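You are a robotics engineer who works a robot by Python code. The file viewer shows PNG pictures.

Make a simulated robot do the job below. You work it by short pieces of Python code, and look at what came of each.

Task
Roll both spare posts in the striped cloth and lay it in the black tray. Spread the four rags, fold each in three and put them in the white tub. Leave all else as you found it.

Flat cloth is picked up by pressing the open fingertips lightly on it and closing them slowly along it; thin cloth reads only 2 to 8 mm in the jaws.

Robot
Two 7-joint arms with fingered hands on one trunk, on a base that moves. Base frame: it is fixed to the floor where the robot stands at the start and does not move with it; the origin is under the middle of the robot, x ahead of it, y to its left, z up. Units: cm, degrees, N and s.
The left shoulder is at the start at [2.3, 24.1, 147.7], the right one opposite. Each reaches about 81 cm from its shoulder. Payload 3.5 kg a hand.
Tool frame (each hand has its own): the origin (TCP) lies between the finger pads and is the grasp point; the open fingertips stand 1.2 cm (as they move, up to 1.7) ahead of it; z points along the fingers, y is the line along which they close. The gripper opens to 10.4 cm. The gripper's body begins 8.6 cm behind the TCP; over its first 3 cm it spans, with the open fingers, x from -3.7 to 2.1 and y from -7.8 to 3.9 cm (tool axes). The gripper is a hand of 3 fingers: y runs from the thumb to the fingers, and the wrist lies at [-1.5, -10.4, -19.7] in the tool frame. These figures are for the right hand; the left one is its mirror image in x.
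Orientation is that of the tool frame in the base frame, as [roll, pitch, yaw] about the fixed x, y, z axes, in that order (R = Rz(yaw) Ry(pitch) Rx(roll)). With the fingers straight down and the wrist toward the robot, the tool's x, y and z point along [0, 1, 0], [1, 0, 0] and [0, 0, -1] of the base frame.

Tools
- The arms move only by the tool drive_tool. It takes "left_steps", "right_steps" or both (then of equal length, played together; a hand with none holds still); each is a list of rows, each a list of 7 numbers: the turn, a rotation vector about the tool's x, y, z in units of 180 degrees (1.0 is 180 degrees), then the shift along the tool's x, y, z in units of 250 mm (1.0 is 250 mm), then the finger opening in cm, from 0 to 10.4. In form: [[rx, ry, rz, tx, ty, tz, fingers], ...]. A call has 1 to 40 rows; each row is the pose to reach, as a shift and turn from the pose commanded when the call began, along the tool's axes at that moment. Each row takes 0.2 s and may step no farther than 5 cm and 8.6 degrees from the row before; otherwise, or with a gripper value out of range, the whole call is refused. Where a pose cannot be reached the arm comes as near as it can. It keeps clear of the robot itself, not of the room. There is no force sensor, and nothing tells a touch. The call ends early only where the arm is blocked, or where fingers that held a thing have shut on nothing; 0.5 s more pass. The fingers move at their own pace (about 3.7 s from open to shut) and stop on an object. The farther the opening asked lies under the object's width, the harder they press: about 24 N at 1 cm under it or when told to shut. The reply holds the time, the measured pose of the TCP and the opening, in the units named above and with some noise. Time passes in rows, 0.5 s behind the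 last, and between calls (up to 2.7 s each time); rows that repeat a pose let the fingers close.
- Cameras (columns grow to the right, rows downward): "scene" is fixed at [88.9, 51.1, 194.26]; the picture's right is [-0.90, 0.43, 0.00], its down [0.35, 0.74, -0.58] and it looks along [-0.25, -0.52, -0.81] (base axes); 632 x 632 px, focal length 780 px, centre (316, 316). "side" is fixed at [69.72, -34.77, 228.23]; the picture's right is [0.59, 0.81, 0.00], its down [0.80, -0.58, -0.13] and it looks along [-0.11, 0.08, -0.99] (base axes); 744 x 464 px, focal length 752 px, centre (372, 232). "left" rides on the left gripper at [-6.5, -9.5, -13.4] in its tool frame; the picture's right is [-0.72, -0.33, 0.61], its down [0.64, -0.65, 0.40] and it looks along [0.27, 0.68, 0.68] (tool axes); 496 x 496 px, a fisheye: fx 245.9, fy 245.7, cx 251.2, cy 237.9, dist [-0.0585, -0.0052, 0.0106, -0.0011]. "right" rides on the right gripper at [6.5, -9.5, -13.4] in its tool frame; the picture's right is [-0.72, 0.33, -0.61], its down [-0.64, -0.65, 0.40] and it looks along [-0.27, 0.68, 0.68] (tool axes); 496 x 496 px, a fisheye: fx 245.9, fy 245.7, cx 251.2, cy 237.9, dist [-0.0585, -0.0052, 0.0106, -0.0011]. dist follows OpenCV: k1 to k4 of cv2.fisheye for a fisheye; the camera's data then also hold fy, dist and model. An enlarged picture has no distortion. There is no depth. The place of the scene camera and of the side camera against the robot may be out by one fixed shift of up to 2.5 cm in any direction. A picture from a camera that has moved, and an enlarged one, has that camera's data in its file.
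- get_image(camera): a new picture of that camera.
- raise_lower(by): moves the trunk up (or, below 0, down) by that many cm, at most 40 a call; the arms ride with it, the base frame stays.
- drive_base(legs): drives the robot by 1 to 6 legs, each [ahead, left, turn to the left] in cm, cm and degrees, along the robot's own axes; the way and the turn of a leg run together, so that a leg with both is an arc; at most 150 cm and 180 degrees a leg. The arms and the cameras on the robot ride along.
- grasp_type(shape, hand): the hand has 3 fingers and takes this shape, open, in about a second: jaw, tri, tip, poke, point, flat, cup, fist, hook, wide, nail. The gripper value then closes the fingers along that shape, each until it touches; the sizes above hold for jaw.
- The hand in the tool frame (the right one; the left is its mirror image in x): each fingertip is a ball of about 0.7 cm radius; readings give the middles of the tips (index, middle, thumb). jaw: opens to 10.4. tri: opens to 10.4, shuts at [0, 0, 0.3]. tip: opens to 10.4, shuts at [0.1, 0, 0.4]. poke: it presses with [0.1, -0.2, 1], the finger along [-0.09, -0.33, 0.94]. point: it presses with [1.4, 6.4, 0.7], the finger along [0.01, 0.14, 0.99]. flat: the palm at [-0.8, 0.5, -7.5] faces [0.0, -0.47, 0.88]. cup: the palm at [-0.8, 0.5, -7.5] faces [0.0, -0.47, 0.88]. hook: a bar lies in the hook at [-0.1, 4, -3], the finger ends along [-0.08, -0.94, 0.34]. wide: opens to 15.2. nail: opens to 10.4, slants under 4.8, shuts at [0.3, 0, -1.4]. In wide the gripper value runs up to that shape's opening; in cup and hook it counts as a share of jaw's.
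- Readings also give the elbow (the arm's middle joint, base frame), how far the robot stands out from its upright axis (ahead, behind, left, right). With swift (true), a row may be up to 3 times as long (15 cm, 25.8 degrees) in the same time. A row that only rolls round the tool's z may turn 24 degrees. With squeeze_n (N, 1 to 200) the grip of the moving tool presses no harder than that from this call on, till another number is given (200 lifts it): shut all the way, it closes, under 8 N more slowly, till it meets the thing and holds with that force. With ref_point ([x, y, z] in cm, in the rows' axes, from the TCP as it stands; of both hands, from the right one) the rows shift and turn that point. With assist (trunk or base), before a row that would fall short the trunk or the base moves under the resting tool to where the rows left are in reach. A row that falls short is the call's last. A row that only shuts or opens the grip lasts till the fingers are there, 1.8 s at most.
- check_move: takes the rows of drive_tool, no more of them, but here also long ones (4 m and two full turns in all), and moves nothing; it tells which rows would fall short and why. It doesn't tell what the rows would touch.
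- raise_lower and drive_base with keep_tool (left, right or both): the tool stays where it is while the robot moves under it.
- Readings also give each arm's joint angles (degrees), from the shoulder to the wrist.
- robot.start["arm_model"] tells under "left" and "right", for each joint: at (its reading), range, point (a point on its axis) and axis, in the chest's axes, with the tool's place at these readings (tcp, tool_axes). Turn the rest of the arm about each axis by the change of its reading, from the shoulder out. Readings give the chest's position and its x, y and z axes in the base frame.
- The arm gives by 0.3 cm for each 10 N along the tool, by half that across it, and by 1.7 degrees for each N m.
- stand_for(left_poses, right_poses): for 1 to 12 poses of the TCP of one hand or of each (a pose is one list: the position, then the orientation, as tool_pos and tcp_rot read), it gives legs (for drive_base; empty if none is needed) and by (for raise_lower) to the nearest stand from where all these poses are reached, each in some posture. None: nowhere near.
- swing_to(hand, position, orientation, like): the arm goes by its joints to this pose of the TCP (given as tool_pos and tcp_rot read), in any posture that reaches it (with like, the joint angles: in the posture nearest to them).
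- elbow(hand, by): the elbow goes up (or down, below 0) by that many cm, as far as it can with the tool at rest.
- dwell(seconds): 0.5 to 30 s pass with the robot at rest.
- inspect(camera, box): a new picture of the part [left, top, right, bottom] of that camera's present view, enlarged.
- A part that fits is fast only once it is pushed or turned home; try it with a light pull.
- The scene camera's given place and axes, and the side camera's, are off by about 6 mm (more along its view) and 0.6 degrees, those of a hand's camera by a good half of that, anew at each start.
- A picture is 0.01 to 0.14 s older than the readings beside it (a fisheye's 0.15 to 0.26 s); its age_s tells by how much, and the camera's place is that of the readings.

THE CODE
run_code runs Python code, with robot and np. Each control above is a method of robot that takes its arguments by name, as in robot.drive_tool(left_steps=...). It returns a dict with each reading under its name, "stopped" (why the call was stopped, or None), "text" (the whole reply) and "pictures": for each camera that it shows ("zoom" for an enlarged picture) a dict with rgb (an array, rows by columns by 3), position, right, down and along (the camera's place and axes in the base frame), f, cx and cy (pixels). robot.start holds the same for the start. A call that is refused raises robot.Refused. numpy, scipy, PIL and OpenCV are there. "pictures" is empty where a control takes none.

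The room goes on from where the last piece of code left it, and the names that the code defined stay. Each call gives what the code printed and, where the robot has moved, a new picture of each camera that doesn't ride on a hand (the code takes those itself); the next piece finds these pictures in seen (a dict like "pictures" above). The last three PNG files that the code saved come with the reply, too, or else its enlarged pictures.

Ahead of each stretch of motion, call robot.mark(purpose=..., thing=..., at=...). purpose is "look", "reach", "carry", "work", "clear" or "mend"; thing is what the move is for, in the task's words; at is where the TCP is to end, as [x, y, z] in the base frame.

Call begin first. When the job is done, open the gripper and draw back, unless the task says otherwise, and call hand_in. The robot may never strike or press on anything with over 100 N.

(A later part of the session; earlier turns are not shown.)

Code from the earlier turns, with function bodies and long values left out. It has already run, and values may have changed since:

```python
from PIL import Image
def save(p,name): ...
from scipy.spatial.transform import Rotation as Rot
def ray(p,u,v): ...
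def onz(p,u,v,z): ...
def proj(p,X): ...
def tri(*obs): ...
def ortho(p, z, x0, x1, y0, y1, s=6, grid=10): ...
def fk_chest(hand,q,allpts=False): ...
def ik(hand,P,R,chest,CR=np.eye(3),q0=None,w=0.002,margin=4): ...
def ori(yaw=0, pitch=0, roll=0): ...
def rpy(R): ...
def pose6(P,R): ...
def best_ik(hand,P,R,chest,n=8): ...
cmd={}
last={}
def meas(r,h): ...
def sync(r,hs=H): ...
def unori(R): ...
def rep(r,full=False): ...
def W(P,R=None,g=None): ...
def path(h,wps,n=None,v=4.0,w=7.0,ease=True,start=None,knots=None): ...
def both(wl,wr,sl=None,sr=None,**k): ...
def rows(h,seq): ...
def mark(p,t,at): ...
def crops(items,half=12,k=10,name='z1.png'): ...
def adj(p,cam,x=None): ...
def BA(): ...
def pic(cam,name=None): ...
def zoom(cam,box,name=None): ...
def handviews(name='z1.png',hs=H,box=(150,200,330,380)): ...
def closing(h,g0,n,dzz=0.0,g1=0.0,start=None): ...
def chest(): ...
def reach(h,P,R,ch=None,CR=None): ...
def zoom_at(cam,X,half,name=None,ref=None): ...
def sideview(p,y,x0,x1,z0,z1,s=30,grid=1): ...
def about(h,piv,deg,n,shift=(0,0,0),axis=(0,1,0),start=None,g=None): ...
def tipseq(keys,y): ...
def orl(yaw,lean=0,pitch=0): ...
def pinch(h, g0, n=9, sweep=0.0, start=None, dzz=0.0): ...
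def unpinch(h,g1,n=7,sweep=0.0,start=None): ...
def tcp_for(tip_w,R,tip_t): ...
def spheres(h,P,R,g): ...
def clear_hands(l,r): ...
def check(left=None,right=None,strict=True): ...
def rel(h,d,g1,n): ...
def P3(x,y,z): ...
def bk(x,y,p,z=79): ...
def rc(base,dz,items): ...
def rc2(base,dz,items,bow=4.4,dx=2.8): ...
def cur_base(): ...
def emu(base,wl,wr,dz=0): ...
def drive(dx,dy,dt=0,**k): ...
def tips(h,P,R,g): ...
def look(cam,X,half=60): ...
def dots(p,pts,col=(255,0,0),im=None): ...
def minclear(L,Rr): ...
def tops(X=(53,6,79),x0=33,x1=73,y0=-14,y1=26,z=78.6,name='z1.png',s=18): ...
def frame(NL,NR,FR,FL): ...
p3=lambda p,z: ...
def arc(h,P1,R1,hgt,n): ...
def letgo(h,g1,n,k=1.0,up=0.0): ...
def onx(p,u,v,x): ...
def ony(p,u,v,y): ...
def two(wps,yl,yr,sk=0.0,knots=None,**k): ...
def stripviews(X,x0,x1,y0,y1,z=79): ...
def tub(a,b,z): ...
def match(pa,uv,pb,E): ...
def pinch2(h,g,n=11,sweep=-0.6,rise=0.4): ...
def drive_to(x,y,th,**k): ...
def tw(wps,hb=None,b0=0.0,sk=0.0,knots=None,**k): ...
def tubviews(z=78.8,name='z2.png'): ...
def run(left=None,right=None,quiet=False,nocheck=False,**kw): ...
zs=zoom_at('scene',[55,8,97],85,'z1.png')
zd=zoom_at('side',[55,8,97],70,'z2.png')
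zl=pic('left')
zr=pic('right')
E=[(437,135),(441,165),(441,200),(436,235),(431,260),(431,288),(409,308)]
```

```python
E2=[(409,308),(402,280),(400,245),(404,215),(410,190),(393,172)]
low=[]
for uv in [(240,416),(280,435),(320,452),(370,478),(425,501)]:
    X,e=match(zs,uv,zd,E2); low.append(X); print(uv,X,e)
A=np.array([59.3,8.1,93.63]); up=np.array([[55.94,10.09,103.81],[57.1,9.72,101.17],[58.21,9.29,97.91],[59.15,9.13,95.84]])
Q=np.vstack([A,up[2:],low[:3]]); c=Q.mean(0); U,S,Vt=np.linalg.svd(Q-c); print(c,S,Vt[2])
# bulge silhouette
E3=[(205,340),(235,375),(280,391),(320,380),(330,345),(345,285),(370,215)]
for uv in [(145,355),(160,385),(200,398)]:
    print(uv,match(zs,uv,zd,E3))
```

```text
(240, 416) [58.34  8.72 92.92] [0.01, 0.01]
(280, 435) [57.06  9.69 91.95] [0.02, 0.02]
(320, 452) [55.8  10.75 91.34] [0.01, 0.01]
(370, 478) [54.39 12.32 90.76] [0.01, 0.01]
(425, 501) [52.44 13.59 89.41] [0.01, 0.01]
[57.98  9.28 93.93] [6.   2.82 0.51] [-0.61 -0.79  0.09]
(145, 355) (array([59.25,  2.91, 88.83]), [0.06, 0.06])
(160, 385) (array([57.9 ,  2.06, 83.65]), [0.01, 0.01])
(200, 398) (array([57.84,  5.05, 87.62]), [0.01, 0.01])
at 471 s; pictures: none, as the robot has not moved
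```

```python
Rg=ori(48,0,66); n_=Rg[:,1]; a_=Rg[:,2]
G=np.array([57.8,9.5,95.0]); Pg=G+0.7*n_
pre=Pg-5.5*a_
print(Pg,pre,reach('right',Pg,Rg))
s=path('right',[W((63.5,-2.5,97),ori(35,0,67),3.6),W(pre,Rg,3.6)],v=3.5)
check(right=s+path('right',[W(Pg,Rg,3.6)],start=s[-1]))
print(min(clear_hands(cmd['left'],x)[0] for x in s+[(Pg,Rg,3.6)]))
mark('reach','purple rag, second corner',Pg)
run(right=s)
zs=zoom_at('scene',[57,8,95],60); zd=zoom_at('side',[57,8,95],45)
T=tips('right',Pg,Rg,3.6)
Image.fromarray(dots(zs,T)).save('z1.png'); Image.fromarray(dots(zd,T)).save('z2.png')
zr=look('right',G,80); Image.fromarray(dots(zr,T)).save('z3.png')
```

```text
[58.27 10.02 95.  ] [62.    6.66 97.24] (15, array([ 58.,  -8.,  11.,  24.,  56., -91., -29.]))
check: right hand would fall short: row 5, 6, 7, 8 (row 5: the arm is stretched; short by 2.6 cm and 4.0 degrees; another posture of the arm reaches the last pose; with assist the robot looks for a place from which the rows are in reach)
Traceback (most recent call last):
  File "code183", line 7, in <module>
    check(right=s+path('right',[W(Pg,Rg,3.6)],start=s[-1]))
    ~~~~~^^^^^^^^^^^^^^^^^^^^^^^^^^^^^^^^^^^^^^^^^^^^^^^^^^
  File "code66", line 10, in check
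    if strict and 'every row is in reach' not in r['text']: raise RuntimeError('out of reach')
                                                            ^^^^^^^^^^^^^^^^^^^^^^^^^^^^^^^^^^
RuntimeError: out of reach
at 471 s; pictures: scene, side
```

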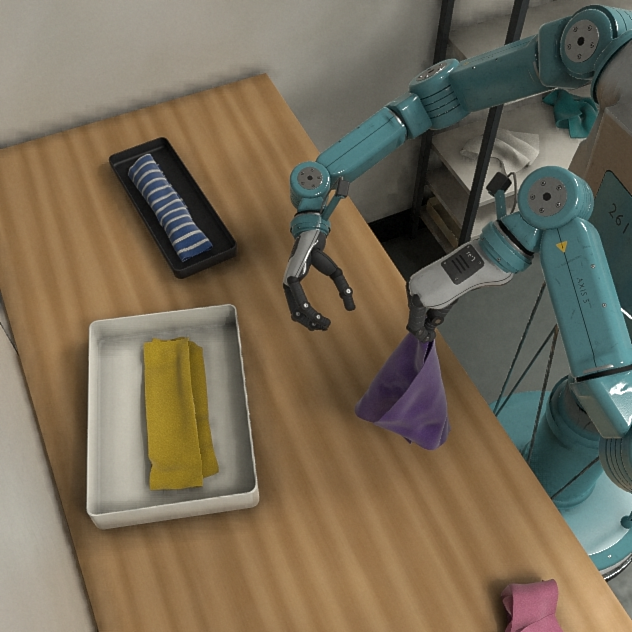

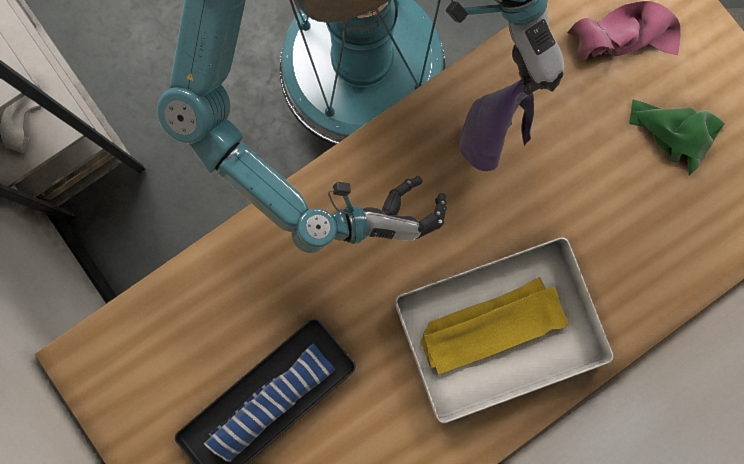

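```python
Rz=lambda d:Rot.from_euler('z',d,degrees=True).as_matrix()
L0=cmd['left'][0].copy(); L1=np.array([55,9,115.3])
Gp=L1+Rz(-45)@(G-L0); Rg=ori(5,0,66); n_=Rg[:,1]; a_=Rg[:,2]
pre=Gp+1.2*n_-7.5*a_
print(Gp,pre)
Lw,Rw=both([W(L1,ori(-45,5))],[W(pre,Rg,3.6)],n=10)
print(minclear(Lw,Rw))
mark('reach','purple rag, second corner',Gp)
run(Lw,Rw)
zs=zoom_at('scene',Gp,60); zd=zoom_at('side',Gp,45)
save(zs,'z1.png'); save(zd,'z2.png')
zr=look('right',Gp,80); save(zr,'z3.png')
```

```text
[58.75  7.37 96.3 ] [60.54  0.65 99.35]
(np.float64(15.9), array([ 57.,   6., 119.]), array([ 51., -10., 111.]))
check: every row is in reach
t 473.4 stopped None
  left [ 54.98   8.96 115.28] ypr [-44.8   5.    0. ] gap 0.0 | err [-0.02 -0.04 -0.02] 0.2 q [ 82  26 -61 111  64 -81  33] elb [41.0, 42.9, 121.8]
  right [60.51  0.64 99.39] ypr [ 5.   0.1 66.1] gap 3.7 | err [-0.03 -0.01  0.04] 0.1 q [ 44  44 -56  94  97 -22  30] elb [29.1, -35.0, 109.2]
at 474 s; pictures: scene, side, z1.png, z2.png, z3.png
```

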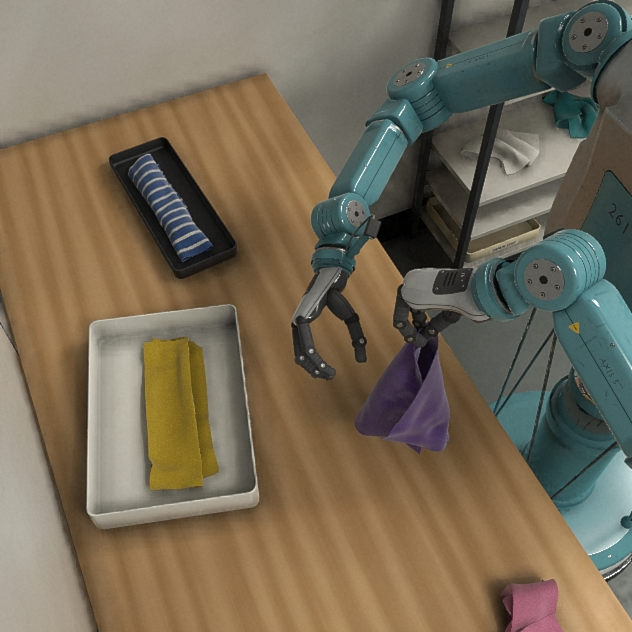

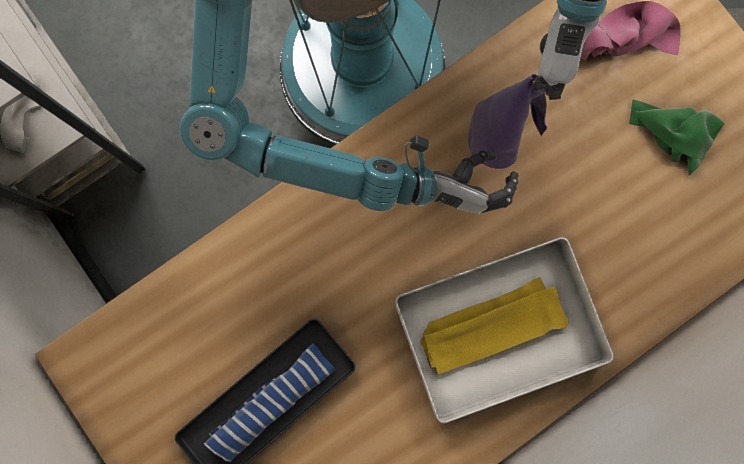

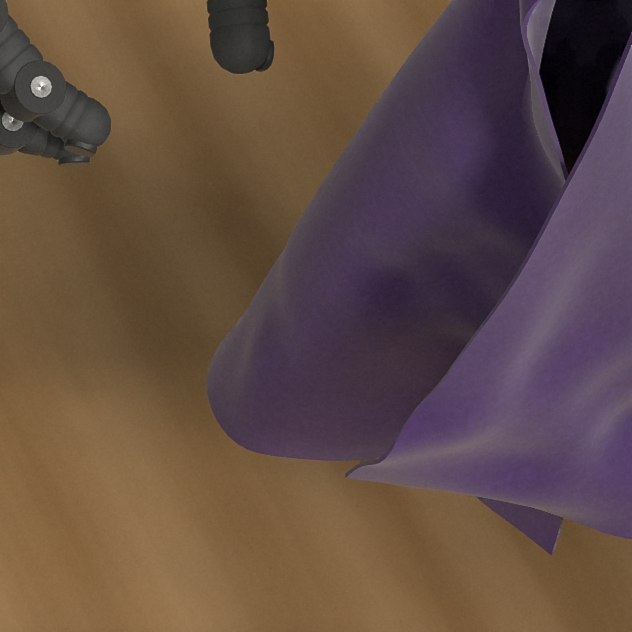

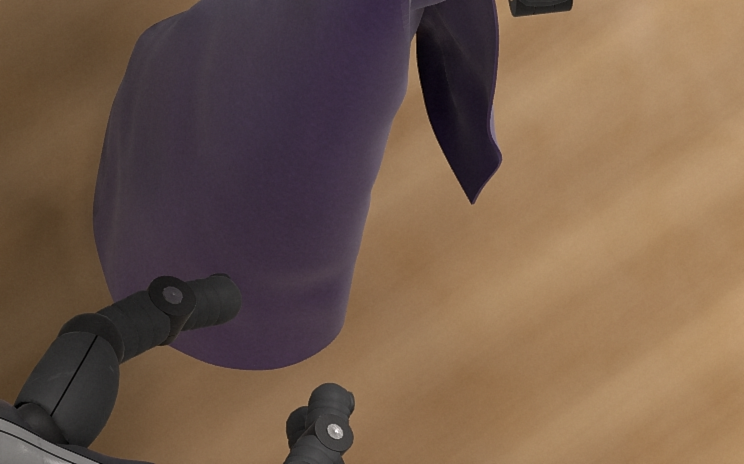

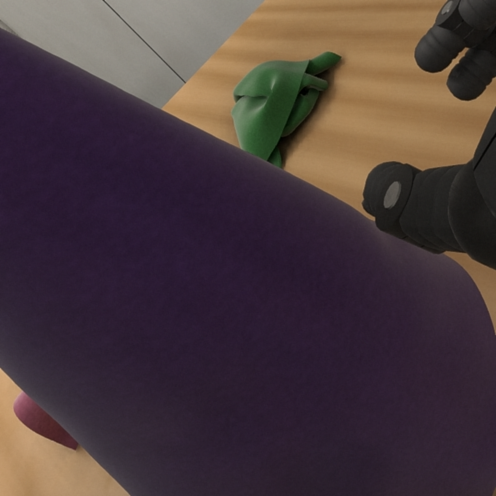

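```python
print(tri((zs,346,476),(zd,472,204)))
zs2=zoom_at('scene',[56,9,102],70,'z1.png'); zd2=zoom_at('side',[56,9,102],55,'z2.png')
zl=zoom('left',[200,220,420,440]); zr=zoom('right',[0,100,260,360]); save(np.hstack([zl['rgb'],zr['rgb']]),'z3.png')
```

```text
(array([59.83, 11.28, 94.89]), [0.03, 0.03])
at 474 s; pictures: z1.png, z2.png, z3.png
```

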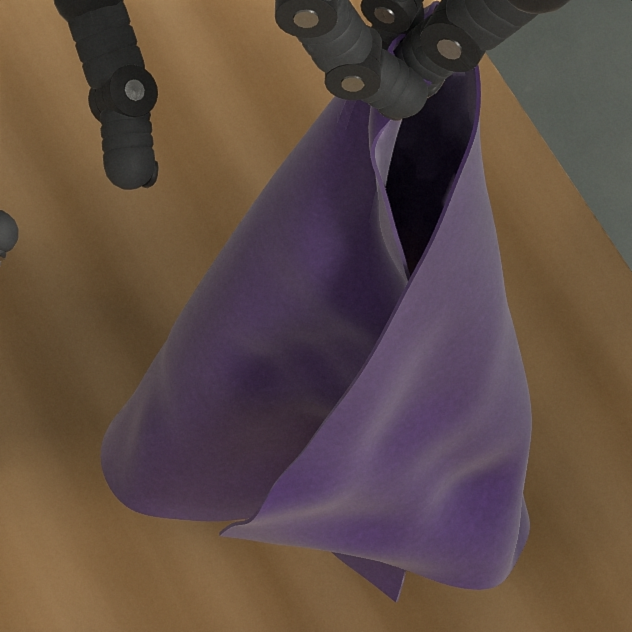

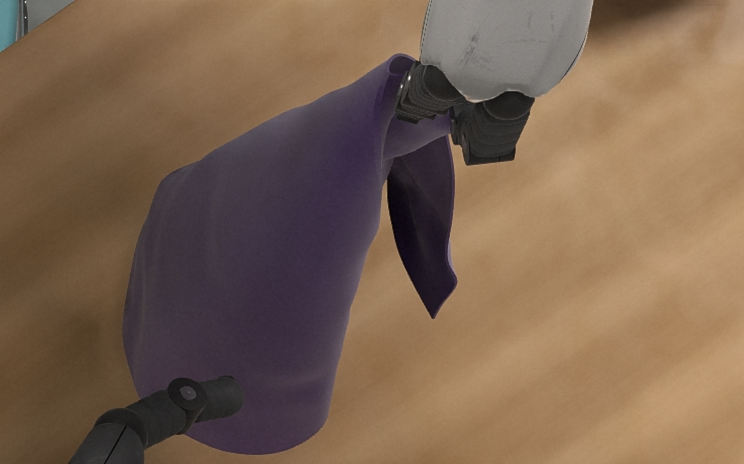

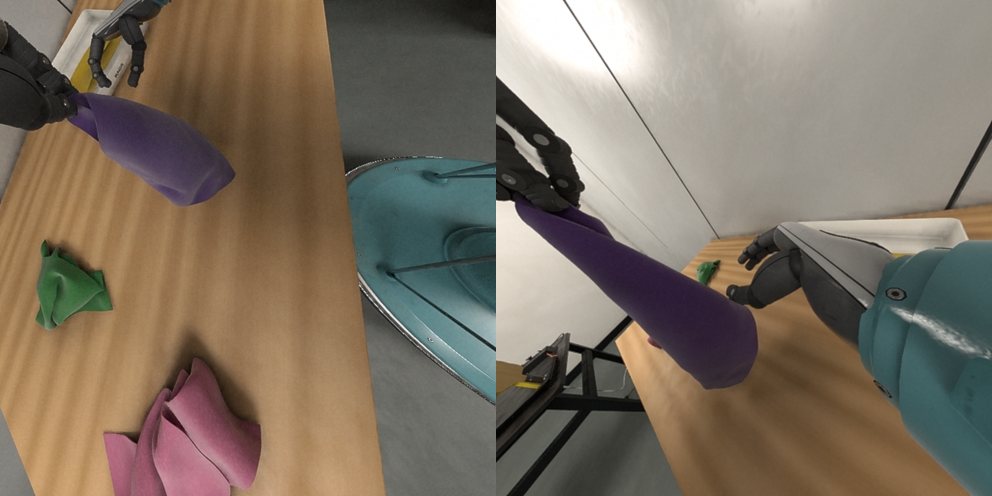

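```python
PL=cmd['left'][0]
a=zoom_at('scene',PL-[0,0,2],30,'z1.png'); b=zoom_at('side',PL-[0,0,2],24,'z2.png')
c=look('left',PL-[0,0,2],38); d=look('right',PL-[0,0,2],40); save(np.hstack([c['rgb'],d['rgb']]),'z3.png')
print(last['left_fingertips'])
```

```text
[[-0.58, 0.16, 0.46], [1.15, -0.36, 0.17], [0.19, -0.49, 0.31]]
at 474 s; pictures: z1.png, z2.png, z3.png
```

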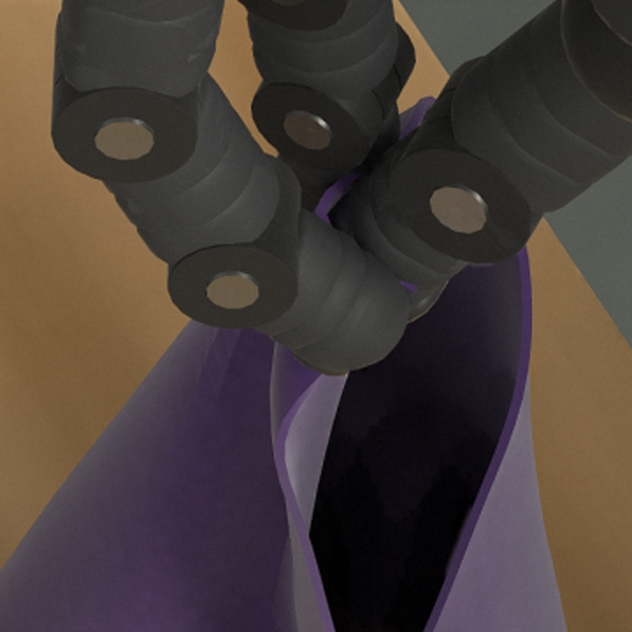

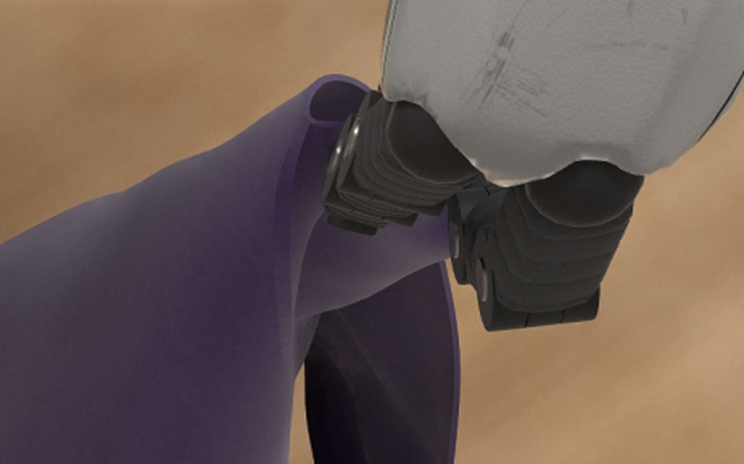

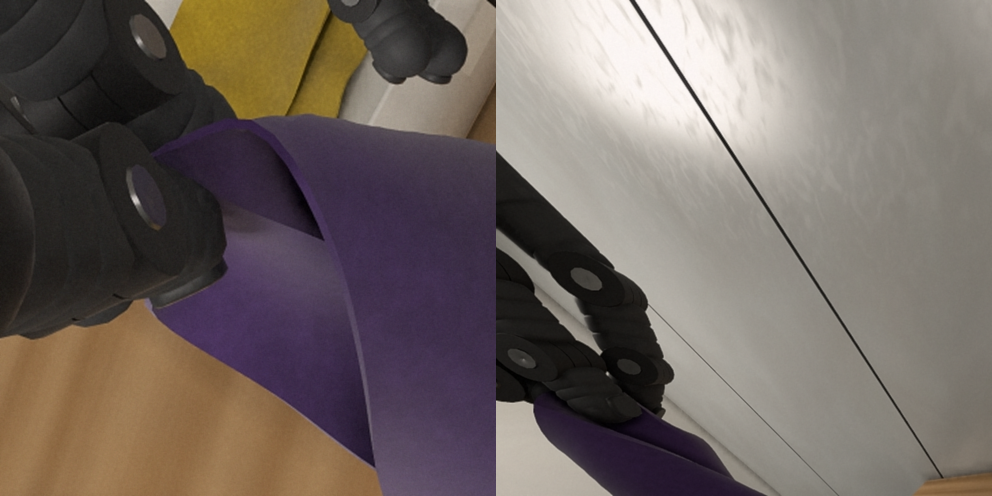

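```python
zl=pic('left'); zr=pic('right')
a=look('left',[50,5,81],45); b=look('right',[50,5,81],60); save(np.hstack([a['rgb'],b['rgb']]),'z1.png')
ch,CR=chest()
def rr(h,P,R,dch=(0,0,0)):
    r=reach(h,P,R,ch+np.array(dch),CR); return None if r is None else r[0]
for P in [(44,2,115),(42,-4,107),(42,0,103),(42,10,92),(42,20,81),(42,24,81)]:
    print('L',P,[(y,rr('left',P,ori(y,0))) for y in (-45,-90,-135,-160,-180)])
for P in [(62,-4,107),(62,0,103),(62,10,92),(62,20,81)]:
    print('R',P,[(y,rr('right',P,ori(y,0)),rr('right',P,ori(y,0),(4,0,-5)),rr('right',P,ori(y,20))) for y in (30,50,70,90)])
for P in [(49,4,95),(52,4,95),(55,8,95)]:
    print('Rc',P,[(y,rr('right',P,ori(y,0,66))) for y in (30,50,70)])
```

```text
L (44, 2, 115) [(-45, 4), (-90, 36), (-135, 33), (-160, 22), (-180, 7)]
L (42, -4, 107) [(-45, 5), (-90, 27), (-135, 23), (-160, 6), (-180, 5)]
L (42, 0, 103) [(-45, 9), (-90, 33), (-135, 28), (-160, 12), (-180, 14)]
L (42, 10, 92) [(-45, 15), (-90, 28), (-135, 44), (-160, 15), (-180, 29)]
L (42, 20, 81) [(-45, 25), (-90, 39), (-135, 46), (-160, 42), (-180, 34)]
L (42, 24, 81) [(-45, 25), (-90, 39), (-135, 49), (-160, 40), (-180, 34)]
R (62, -4, 107) [(30, 25, 10, 28), (50, 21, 16, 38), (70, 16, 7, 29), (90, 9, 9, 15)]
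R (62, 0, 103) [(30, 25, 14, 31), (50, 29, 18, 30), (70, 23, 20, 29), (90, 17, 13, 21)]
R (62, 10, 92) [(30, 9, 28, 12), (50, 12, 31, 19), (70, 15, 20, 19), (90, 13, 18, 18)]
R (62, 20, 81) [(30, 4, 4, 4), (50, 5, 5, 9), (70, None, 6, 6), (90, None, 4, None)]
Rc (49, 4, 95) [(30, 27), (50, 20), (70, 4)]
Rc (52, 4, 95) [(30, 29), (50, 19), (70, 10)]
Rc (55, 8, 95) [(30, 23), (50, 17), (70, None)]
at 474 s; pictures: z1.png
```

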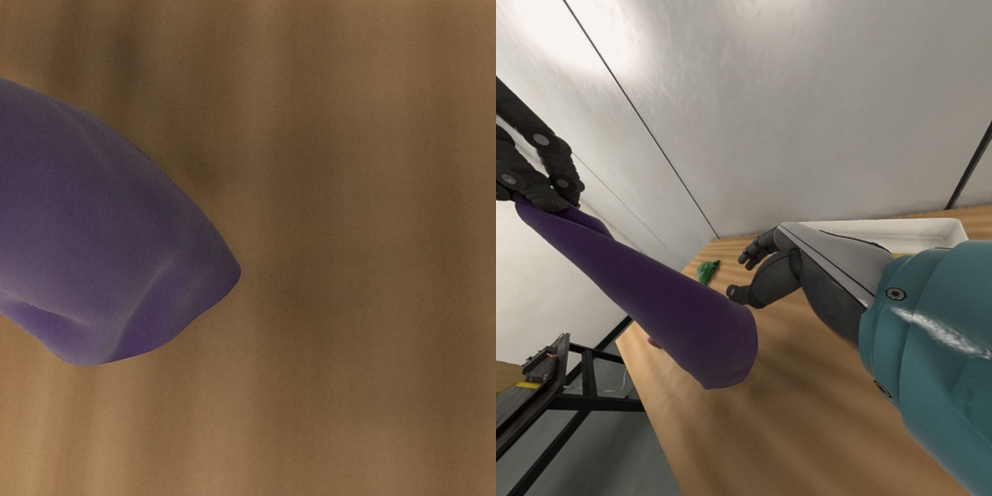

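```python
print(b['f'],b['cx'],b['cy'],b['along'],a['f'])
for uv in [(209,388),(240,384),(195,372)]: print(uv,tri((a,240,272),(b,*uv)))
print([onz(a,240,272,z).round(1) for z in (78.3,80,82)])
print(proj(zr,np.array([50,5,81.])))
save(np.hstack([zl['rgb'],zr['rgb']]),'z1.png')
```

```text
115.6 247.8 247.8 [ 0.64  0.57 -0.52] 595.9
(209, 388) (array([46.51,  8.6 , 84.45]), [0.12, 0.12])
(240, 384) (array([47.79,  8.04, 74.58]), [0.31, 0.31])
(195, 372) (array([46.88,  9.16, 88.71]), [0.66, 0.66])
[array([47.2,  8.2, 78.3]), array([47. ,  8.3, 80. ]), array([46.8,  8.5, 82. ])]
[[243.02 434.57]]
at 474 s; pictures: z1.png
```

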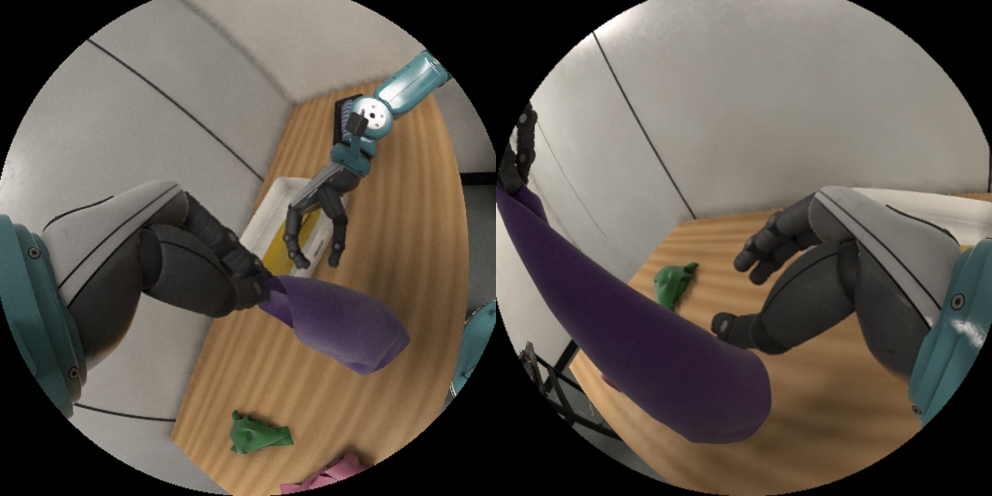

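```python
L1=np.array([47,1,114.]); Gp=np.array([59.8,11.3,94.9])+(L1-cmd['left'][0])+[-1.3,1.4,1.4]
Rg=ori(50,0,66); n_=Rg[:,1]; a_=Rg[:,2]; pre=Gp+0.8*n_-6.5*a_
print(Gp,pre)
Lw,Rw=both([W(L1,ori(-60,5))],[W(pre,Rg,3.6)],n=10)
print(minclear(Lw,Rw))
mark('reach','purple rag, second corner',Gp)
run(Lw,Rw)
zs=zoom_at('scene',Gp+[-2,0,3],65); zd=zoom_at('side',Gp+[-2,0,3],50)
save(zs,'z1.png'); save(zd,'z2.png')
zr=look('right',Gp,70); save(zr,'z3.png')
```

```text
[50.5  4.7 95. ] [55.56  1.5  97.64]
(np.float64(12.6), array([ 50.,  -1., 117.]), array([ 57., -13., 110.]))
check: every row is in reach
t 476.0 stopped None
  left [ 46.96   0.95 113.93] ypr [-60.    4.8  -0.1] gap 0.0 | err [-0.04 -0.05 -0.07] 0.2 q [ 82  15 -64 115  64 -81  33] elb [42.4, 37.5, 120.9]
  right [55.54  1.52 97.64] ypr [50.1  0.1 66. ] gap 3.7 | err [-0.02  0.02 -0.  ] 0.1 q [ 55  22 -50  51 120 -80 -19] elb [36.5, -25.2, 109.6]
at 479 s; pictures: scene, side, z1.png, z2.png, z3.png
```

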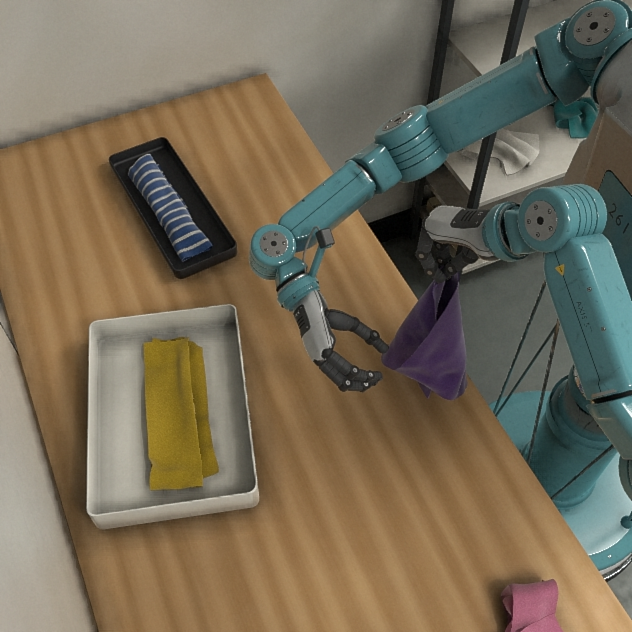

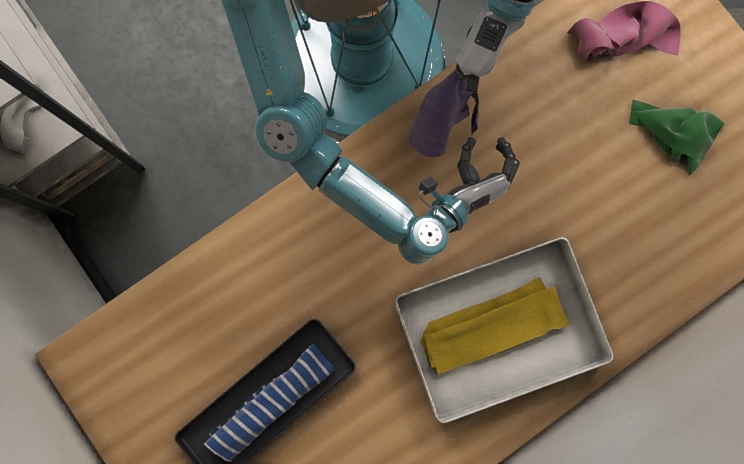

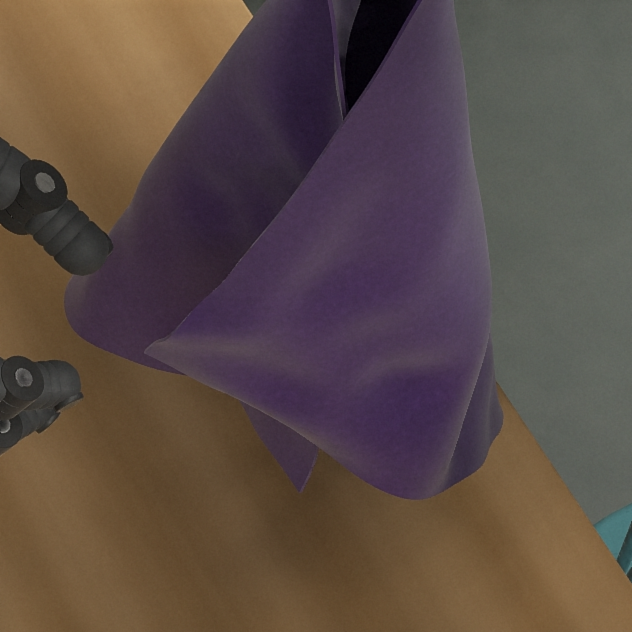

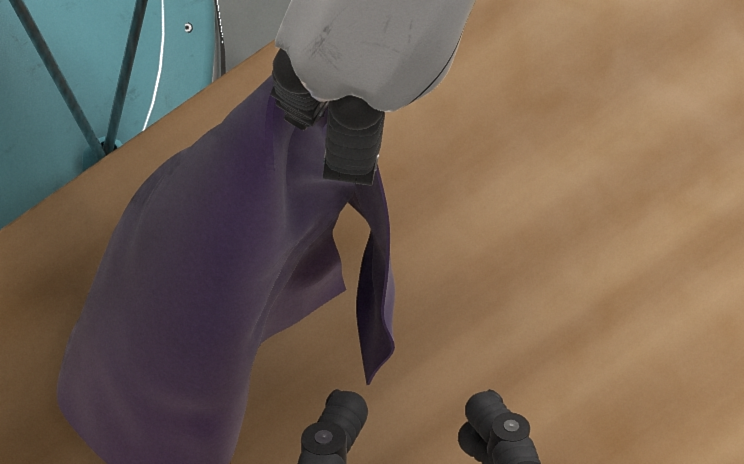

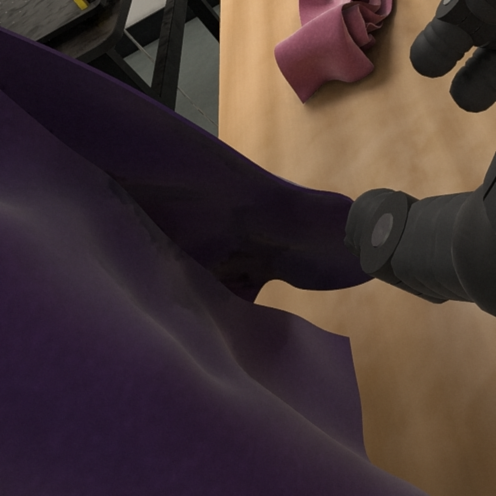

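```python
A,e=tri((zs,145,351),(zd,367,384)); print('A',A,e); print('B',tri((zs,302,492),(zd,346,290)))
E=[(376,165),(386,200),(389,240),(388,275),(383,310),(394,348),(367,384)]
up=[]
for uv in [(345,120),(300,185),(260,237),(225,280),(190,315),(168,337)]:
    X,e=match(zs,uv,zd,E); up.append(X); print('up',uv,X,e)
E2=[(367,384),(359,340),(357,300),(362,260),(370,232),(347,203)]
low=[]
for uv in [(175,370),(210,387),(245,403),(320,447)]:
    X,e=match(zs,uv,zd,E2); low.append(X); print('low',uv,X,e)
Q=np.vstack([A,up[3:],low[:3]]); c=Q.mean(0); U,S,Vt=np.linalg.svd(Q-c); print(c,S,Vt[2])
```

```text
A [52.55  1.94 94.62] [0.18, 0.18]
B (array([48.08,  5.4 , 88.11]), [0.14, 0.14])
up (345, 120) [ 48.13   3.67 106.55] [0.01, 0.01]
up (300, 185) [ 49.26   3.72 104.08] [0.01, 0.01]
up (260, 237) [ 50.16   3.55 101.72] [0.01, 0.01]
up (225, 280) [50.89  3.27 99.51] [0.0, 0.0]
up (190, 315) [51.72  3.03 97.79] [0.01, 0.01]
up (168, 337) [52.37  2.99 96.92] [0.0, 0.0]
low (175, 370) [51.61  2.6  93.89] [0.02, 0.02]
low (210, 387) [50.65  3.27 93.23] [0.0, 0.0]
low (245, 403) [49.75  3.98 92.72] [0.01, 0.01]
low (320, 447) [48.    5.79 91.56] [0.01, 0.01]
[51.36  3.01 95.52] [6.36 2.68 0.59] [ 0.54  0.84 -0.06]
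at 479 s; pictures: none, as the robot has not moved
```

```python
Rg=ori(53,0,66); n_=Rg[:,1]; a_=Rg[:,2]
G=np.array([50.8,3.4,95.9]); Pg=G+0.5*n_
s=path('right',[W(Pg-3.2*a_+0.1*n_,Rg,3.6),W(Pg,Rg,3.6)],v=2.0,n=5)
s+=pinch('right',3.6,9,-0.3,start=s[-1])
mark('reach','purple rag, second corner',Pg)
run(right=s,squeeze_n=20)
print(last['right_fingertips'])
zs=zoom_at('scene',G+[-1,0,2],55,'z1.png'); zd=zoom_at('side',G+[-1,0,2],45,'z2.png'); zr=look('right',G,60); save(zr,'z3.png')
```

```text
check: every row is in reach
t 485.5 stopped None
  left [ 46.98   0.96 113.94] ypr [-60.    4.9  -0.1] gap 0.0 | err [-0.02 -0.04 -0.06] 0.1 q [ 82  15 -64 115  64 -81  33] elb [42.4, 37.6, 120.9]
  right [50.75  3.38 95.9 ] ypr [52.8  0.1 66.1] gap 0.64 | err [-0.03  0.01  0.  ] 0.2 q [ 49  26 -52  65 120 -74 -16] elb [34.0, -27.0, 107.5]
[[0.62, 0.86, 0.25], [-1.07, 0.88, 0.34], [0.16, -0.56, 0.06]]
at 488 s; pictures: scene, side, z1.png, z2.png, z3.png
```

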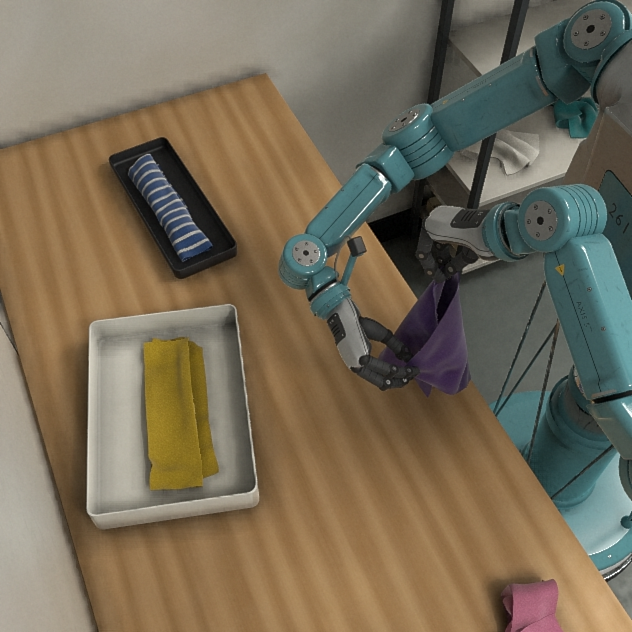

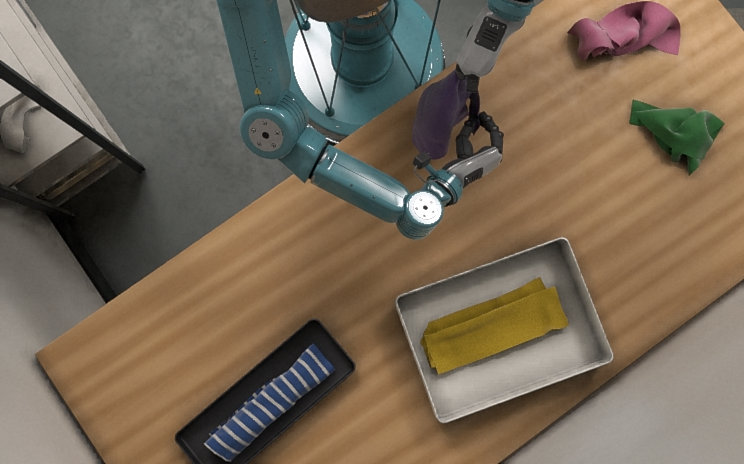

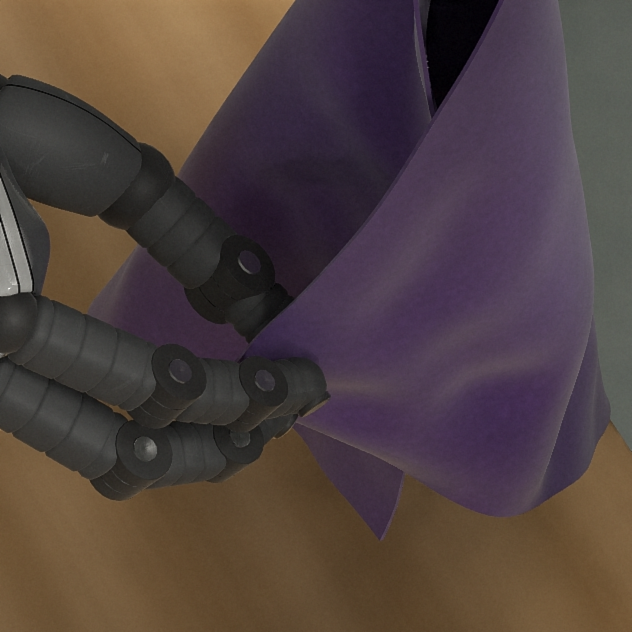

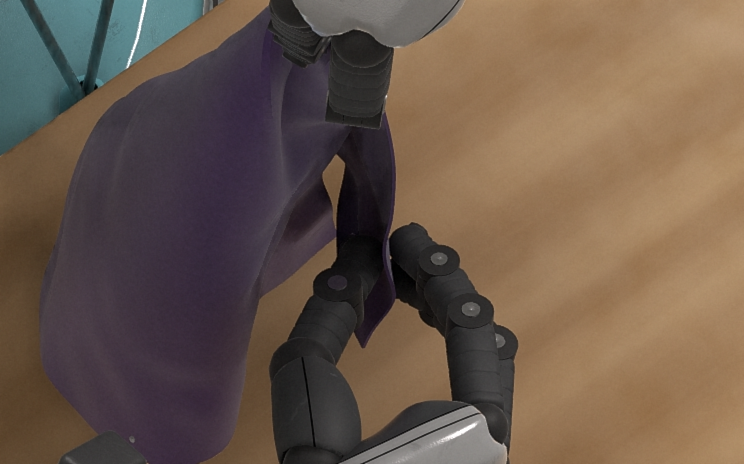

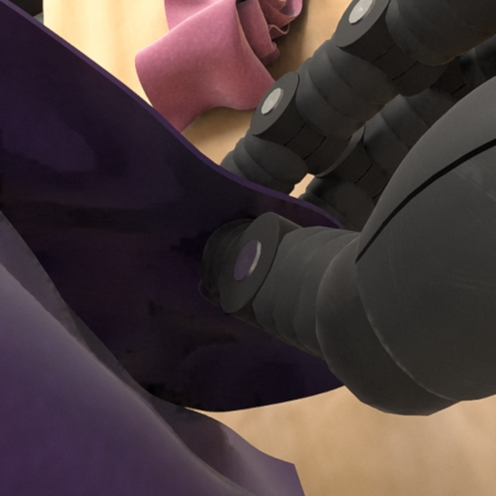

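```python
wl=[W((44.5,-1.5,112.5),ori(-105,3)),W((42.5,-5,108),ori(-140,0))]
wr=[W((58,1,100),ori(62,3,45)),W((62,-5,108),ori(70,10,12))]
Lw,Rw=both(wl,wr,knots=[1,1],n=18)
print([round(np.linalg.norm(a[0]-b[0]),1) for a,b in zip(Lw,Rw)])
print(minclear(Lw,Rw))
# the later drag
L2,R2=both([W((42.5,5,92),ori(-155,0)),W((42.5,16,81),ori(-165,0))],[W((62,5,92),ori(65,15,5)),W((62,16,81),ori(55,20,0))],sl=Lw[-1],sr=Rw[-1],knots=[1,1],n=14)
print(minclear(L2,R2)); check(Lw+L2,Rw+R2,strict=False)
```

```text
[np.float64(18.7), np.float64(18.7), np.float64(18.7), np.float64(18.7), np.float64(18.6), np.float64(18.6), np.float64(18.6), np.float64(18.6), np.float64(18.6), np.float64(18.6), np.float64(18.5), np.float64(18.5), np.float64(18.5), np.float64(18.6), np.float64(18.7), np.float64(19.0), np.float64(19.2), np.float64(19.5)]
(np.float64(9.2), array([ 47.,  -2., 122.]), array([ 54., -16., 121.]))
(np.float64(3.1), array([46., 16., 93.]), array([48.,  8., 91.]))
check: every row is in reach
at 488 s; pictures: scene, side
```

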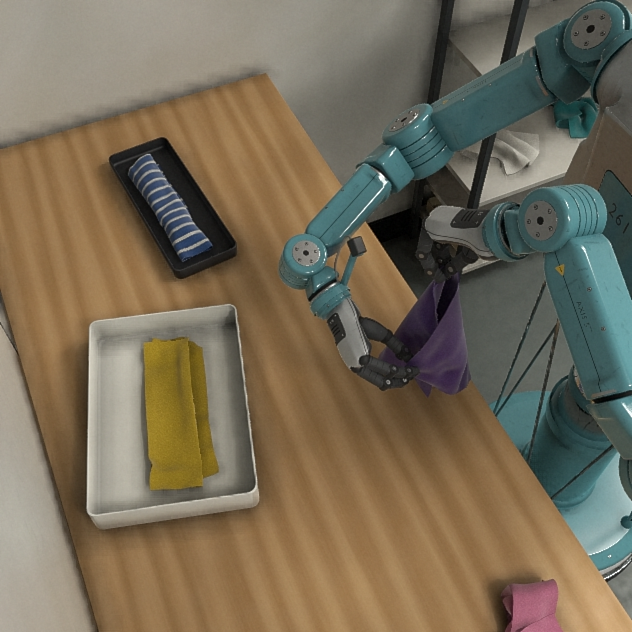

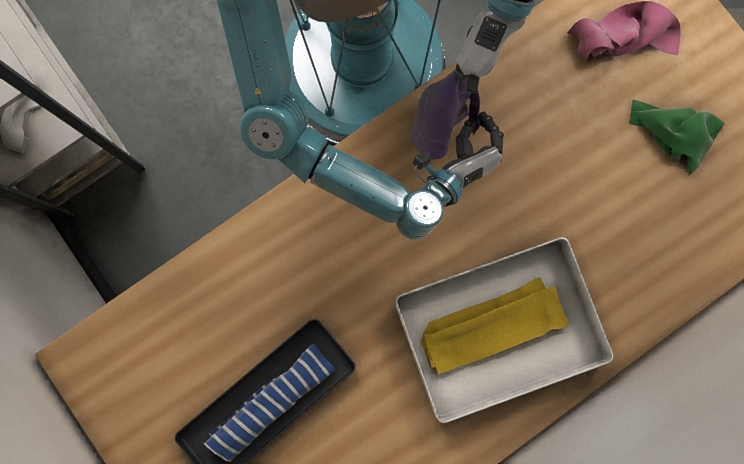

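```python
mark('work','spread the purple rag',Rw[-1][0])
run(Lw,Rw)
zs=zoom_at('scene',[52,-5,97],100,'z1.png'); zd=zoom_at('side',[52,-5,97],75,'z2.png')
zl=pic('left'); zr=pic('right'); save(np.hstack([zl['rgb'],zr['rgb']]),'z3.png')
```

```text
check: every row is in reach
t 491.6 stopped None
  left [ 42.49  -5.02 107.91] ypr [-139.8    0.1   -0.1] gap 0.0 | err [-0.01 -0.02 -0.09] 0.2 q [ 84  -6 -73  74 107 -86 -60] elb [42.4, 26.4, 121.7]
  right [ 62.02  -5.04 108.  ] ypr [70.   9.8 12.1] gap 0.43 | err [ 0.02 -0.04  0.  ] 0.2 q [ 72  34 -53  74 102 -76 -36] elb [38.0, -31.0, 118.1]
at 494 s; pictures: scene, side, z1.png, z2.png, z3.png
```

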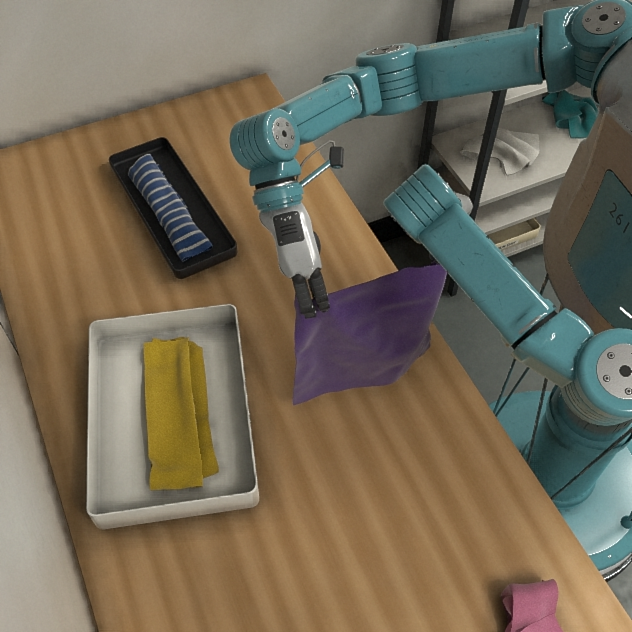

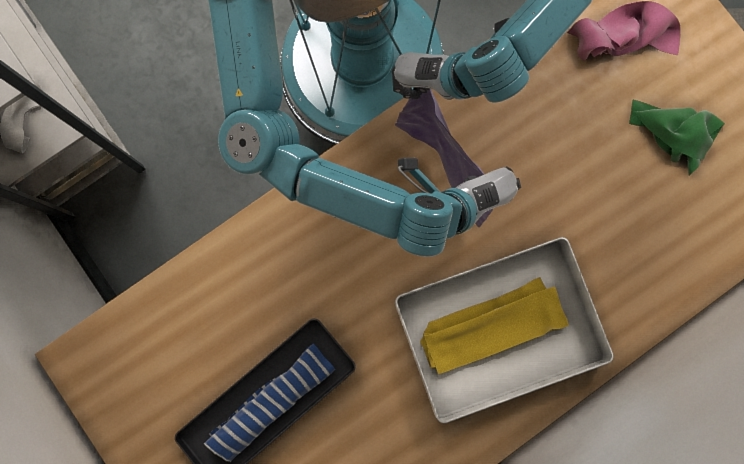

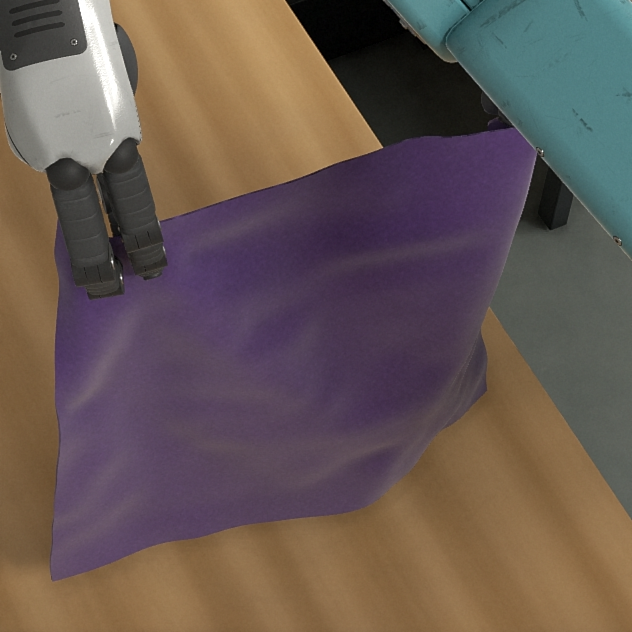

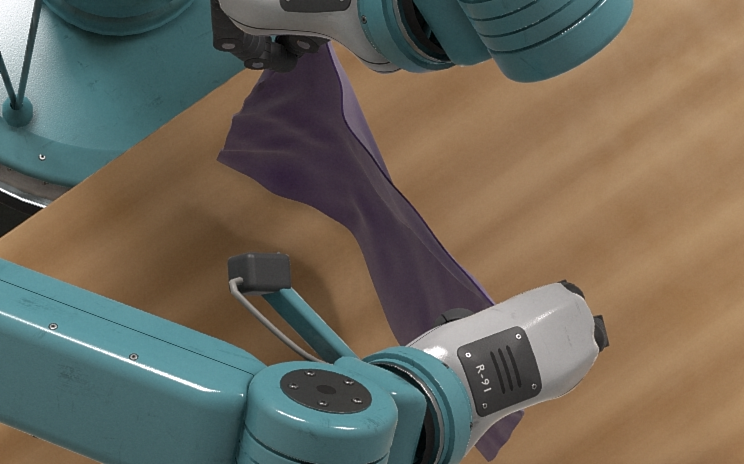

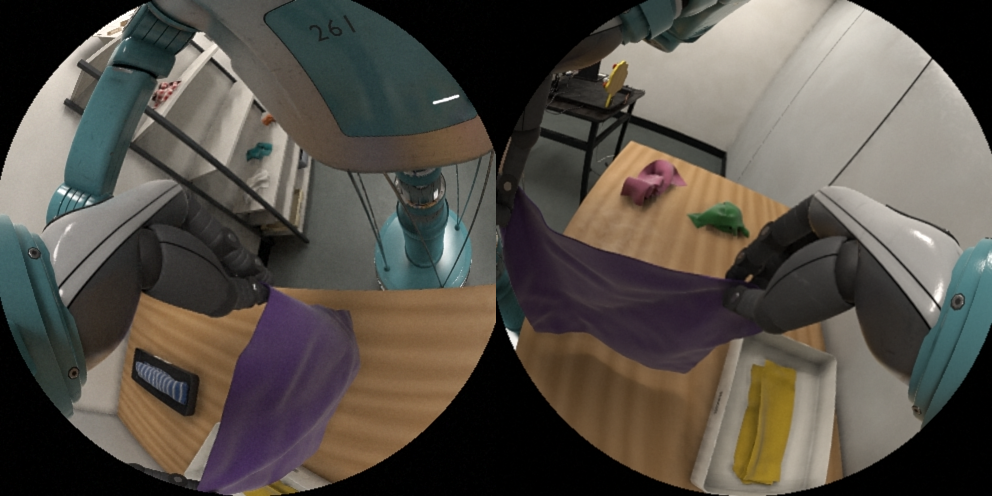

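```python
print('D',tri((zs,52,580),(zd,490,461))); print('B',tri((zs,486,391),(zd,218,158)))
print(match(zs,(365,507),zd,[(218,158),(270,190),(330,220),(355,240),(375,285),(400,340)]))
```

```text
D (array([66.23, -4.54, 82.81]), [0.07, 0.07])
B (array([39.76, -6.31, 80.57]), [0.16, 0.16])
(array([49.11, -2.57, 80.73]), [0.01, 0.01])
at 494 s; pictures: none, as the robot has not moved
```

```python
wl=[W((43,-2,103),ori(-145,0)),W((43,9,91.5),ori(-158,0)),W((43,19,81.5),ori(-170,0))]
wr=[W((62.3,-3,101.5),ori(68,10,10)),W((62.3,7.5,90.5),ori(62,10,5)),W((62.3,17,81),ori(55,10,0))]
Lw,Rw=both(wl,wr,knots=[0.8,2,1.8],n=20)
print(minclear(Lw,Rw))
mark('work','spread the purple rag',Rw[-1][0])
run(Lw,Rw)
a,b=tops()
zl=pic('left'); zr=pic('right'); save(np.hstack([zl['rgb'],zr['rgb']]),'z3.png')
```

```text
(np.float64(2.7), array([49., 19., 95.]), array([49., 11., 93.]))
check: every row is in reach
t 498.5 stopped None
  left [42.97 19.01 81.46] ypr [-170.2    0.2   -0.1] gap 0.0 | err [-0.03  0.01 -0.04] 0.3 q [  65   21  -93   75  100  -86 -118] elb [38.3, 40.2, 111.7]
  right [62.36 16.95 81.03] ypr [54.8 10.   0.1] gap 0.43 | err [ 0.06 -0.05  0.03] 0.2 q [ 53   0 -69  50  56 -30 -14] elb [36.2, -13.4, 107.0]
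at 499 s; pictures: scene, side, z1.png, z3.png
```

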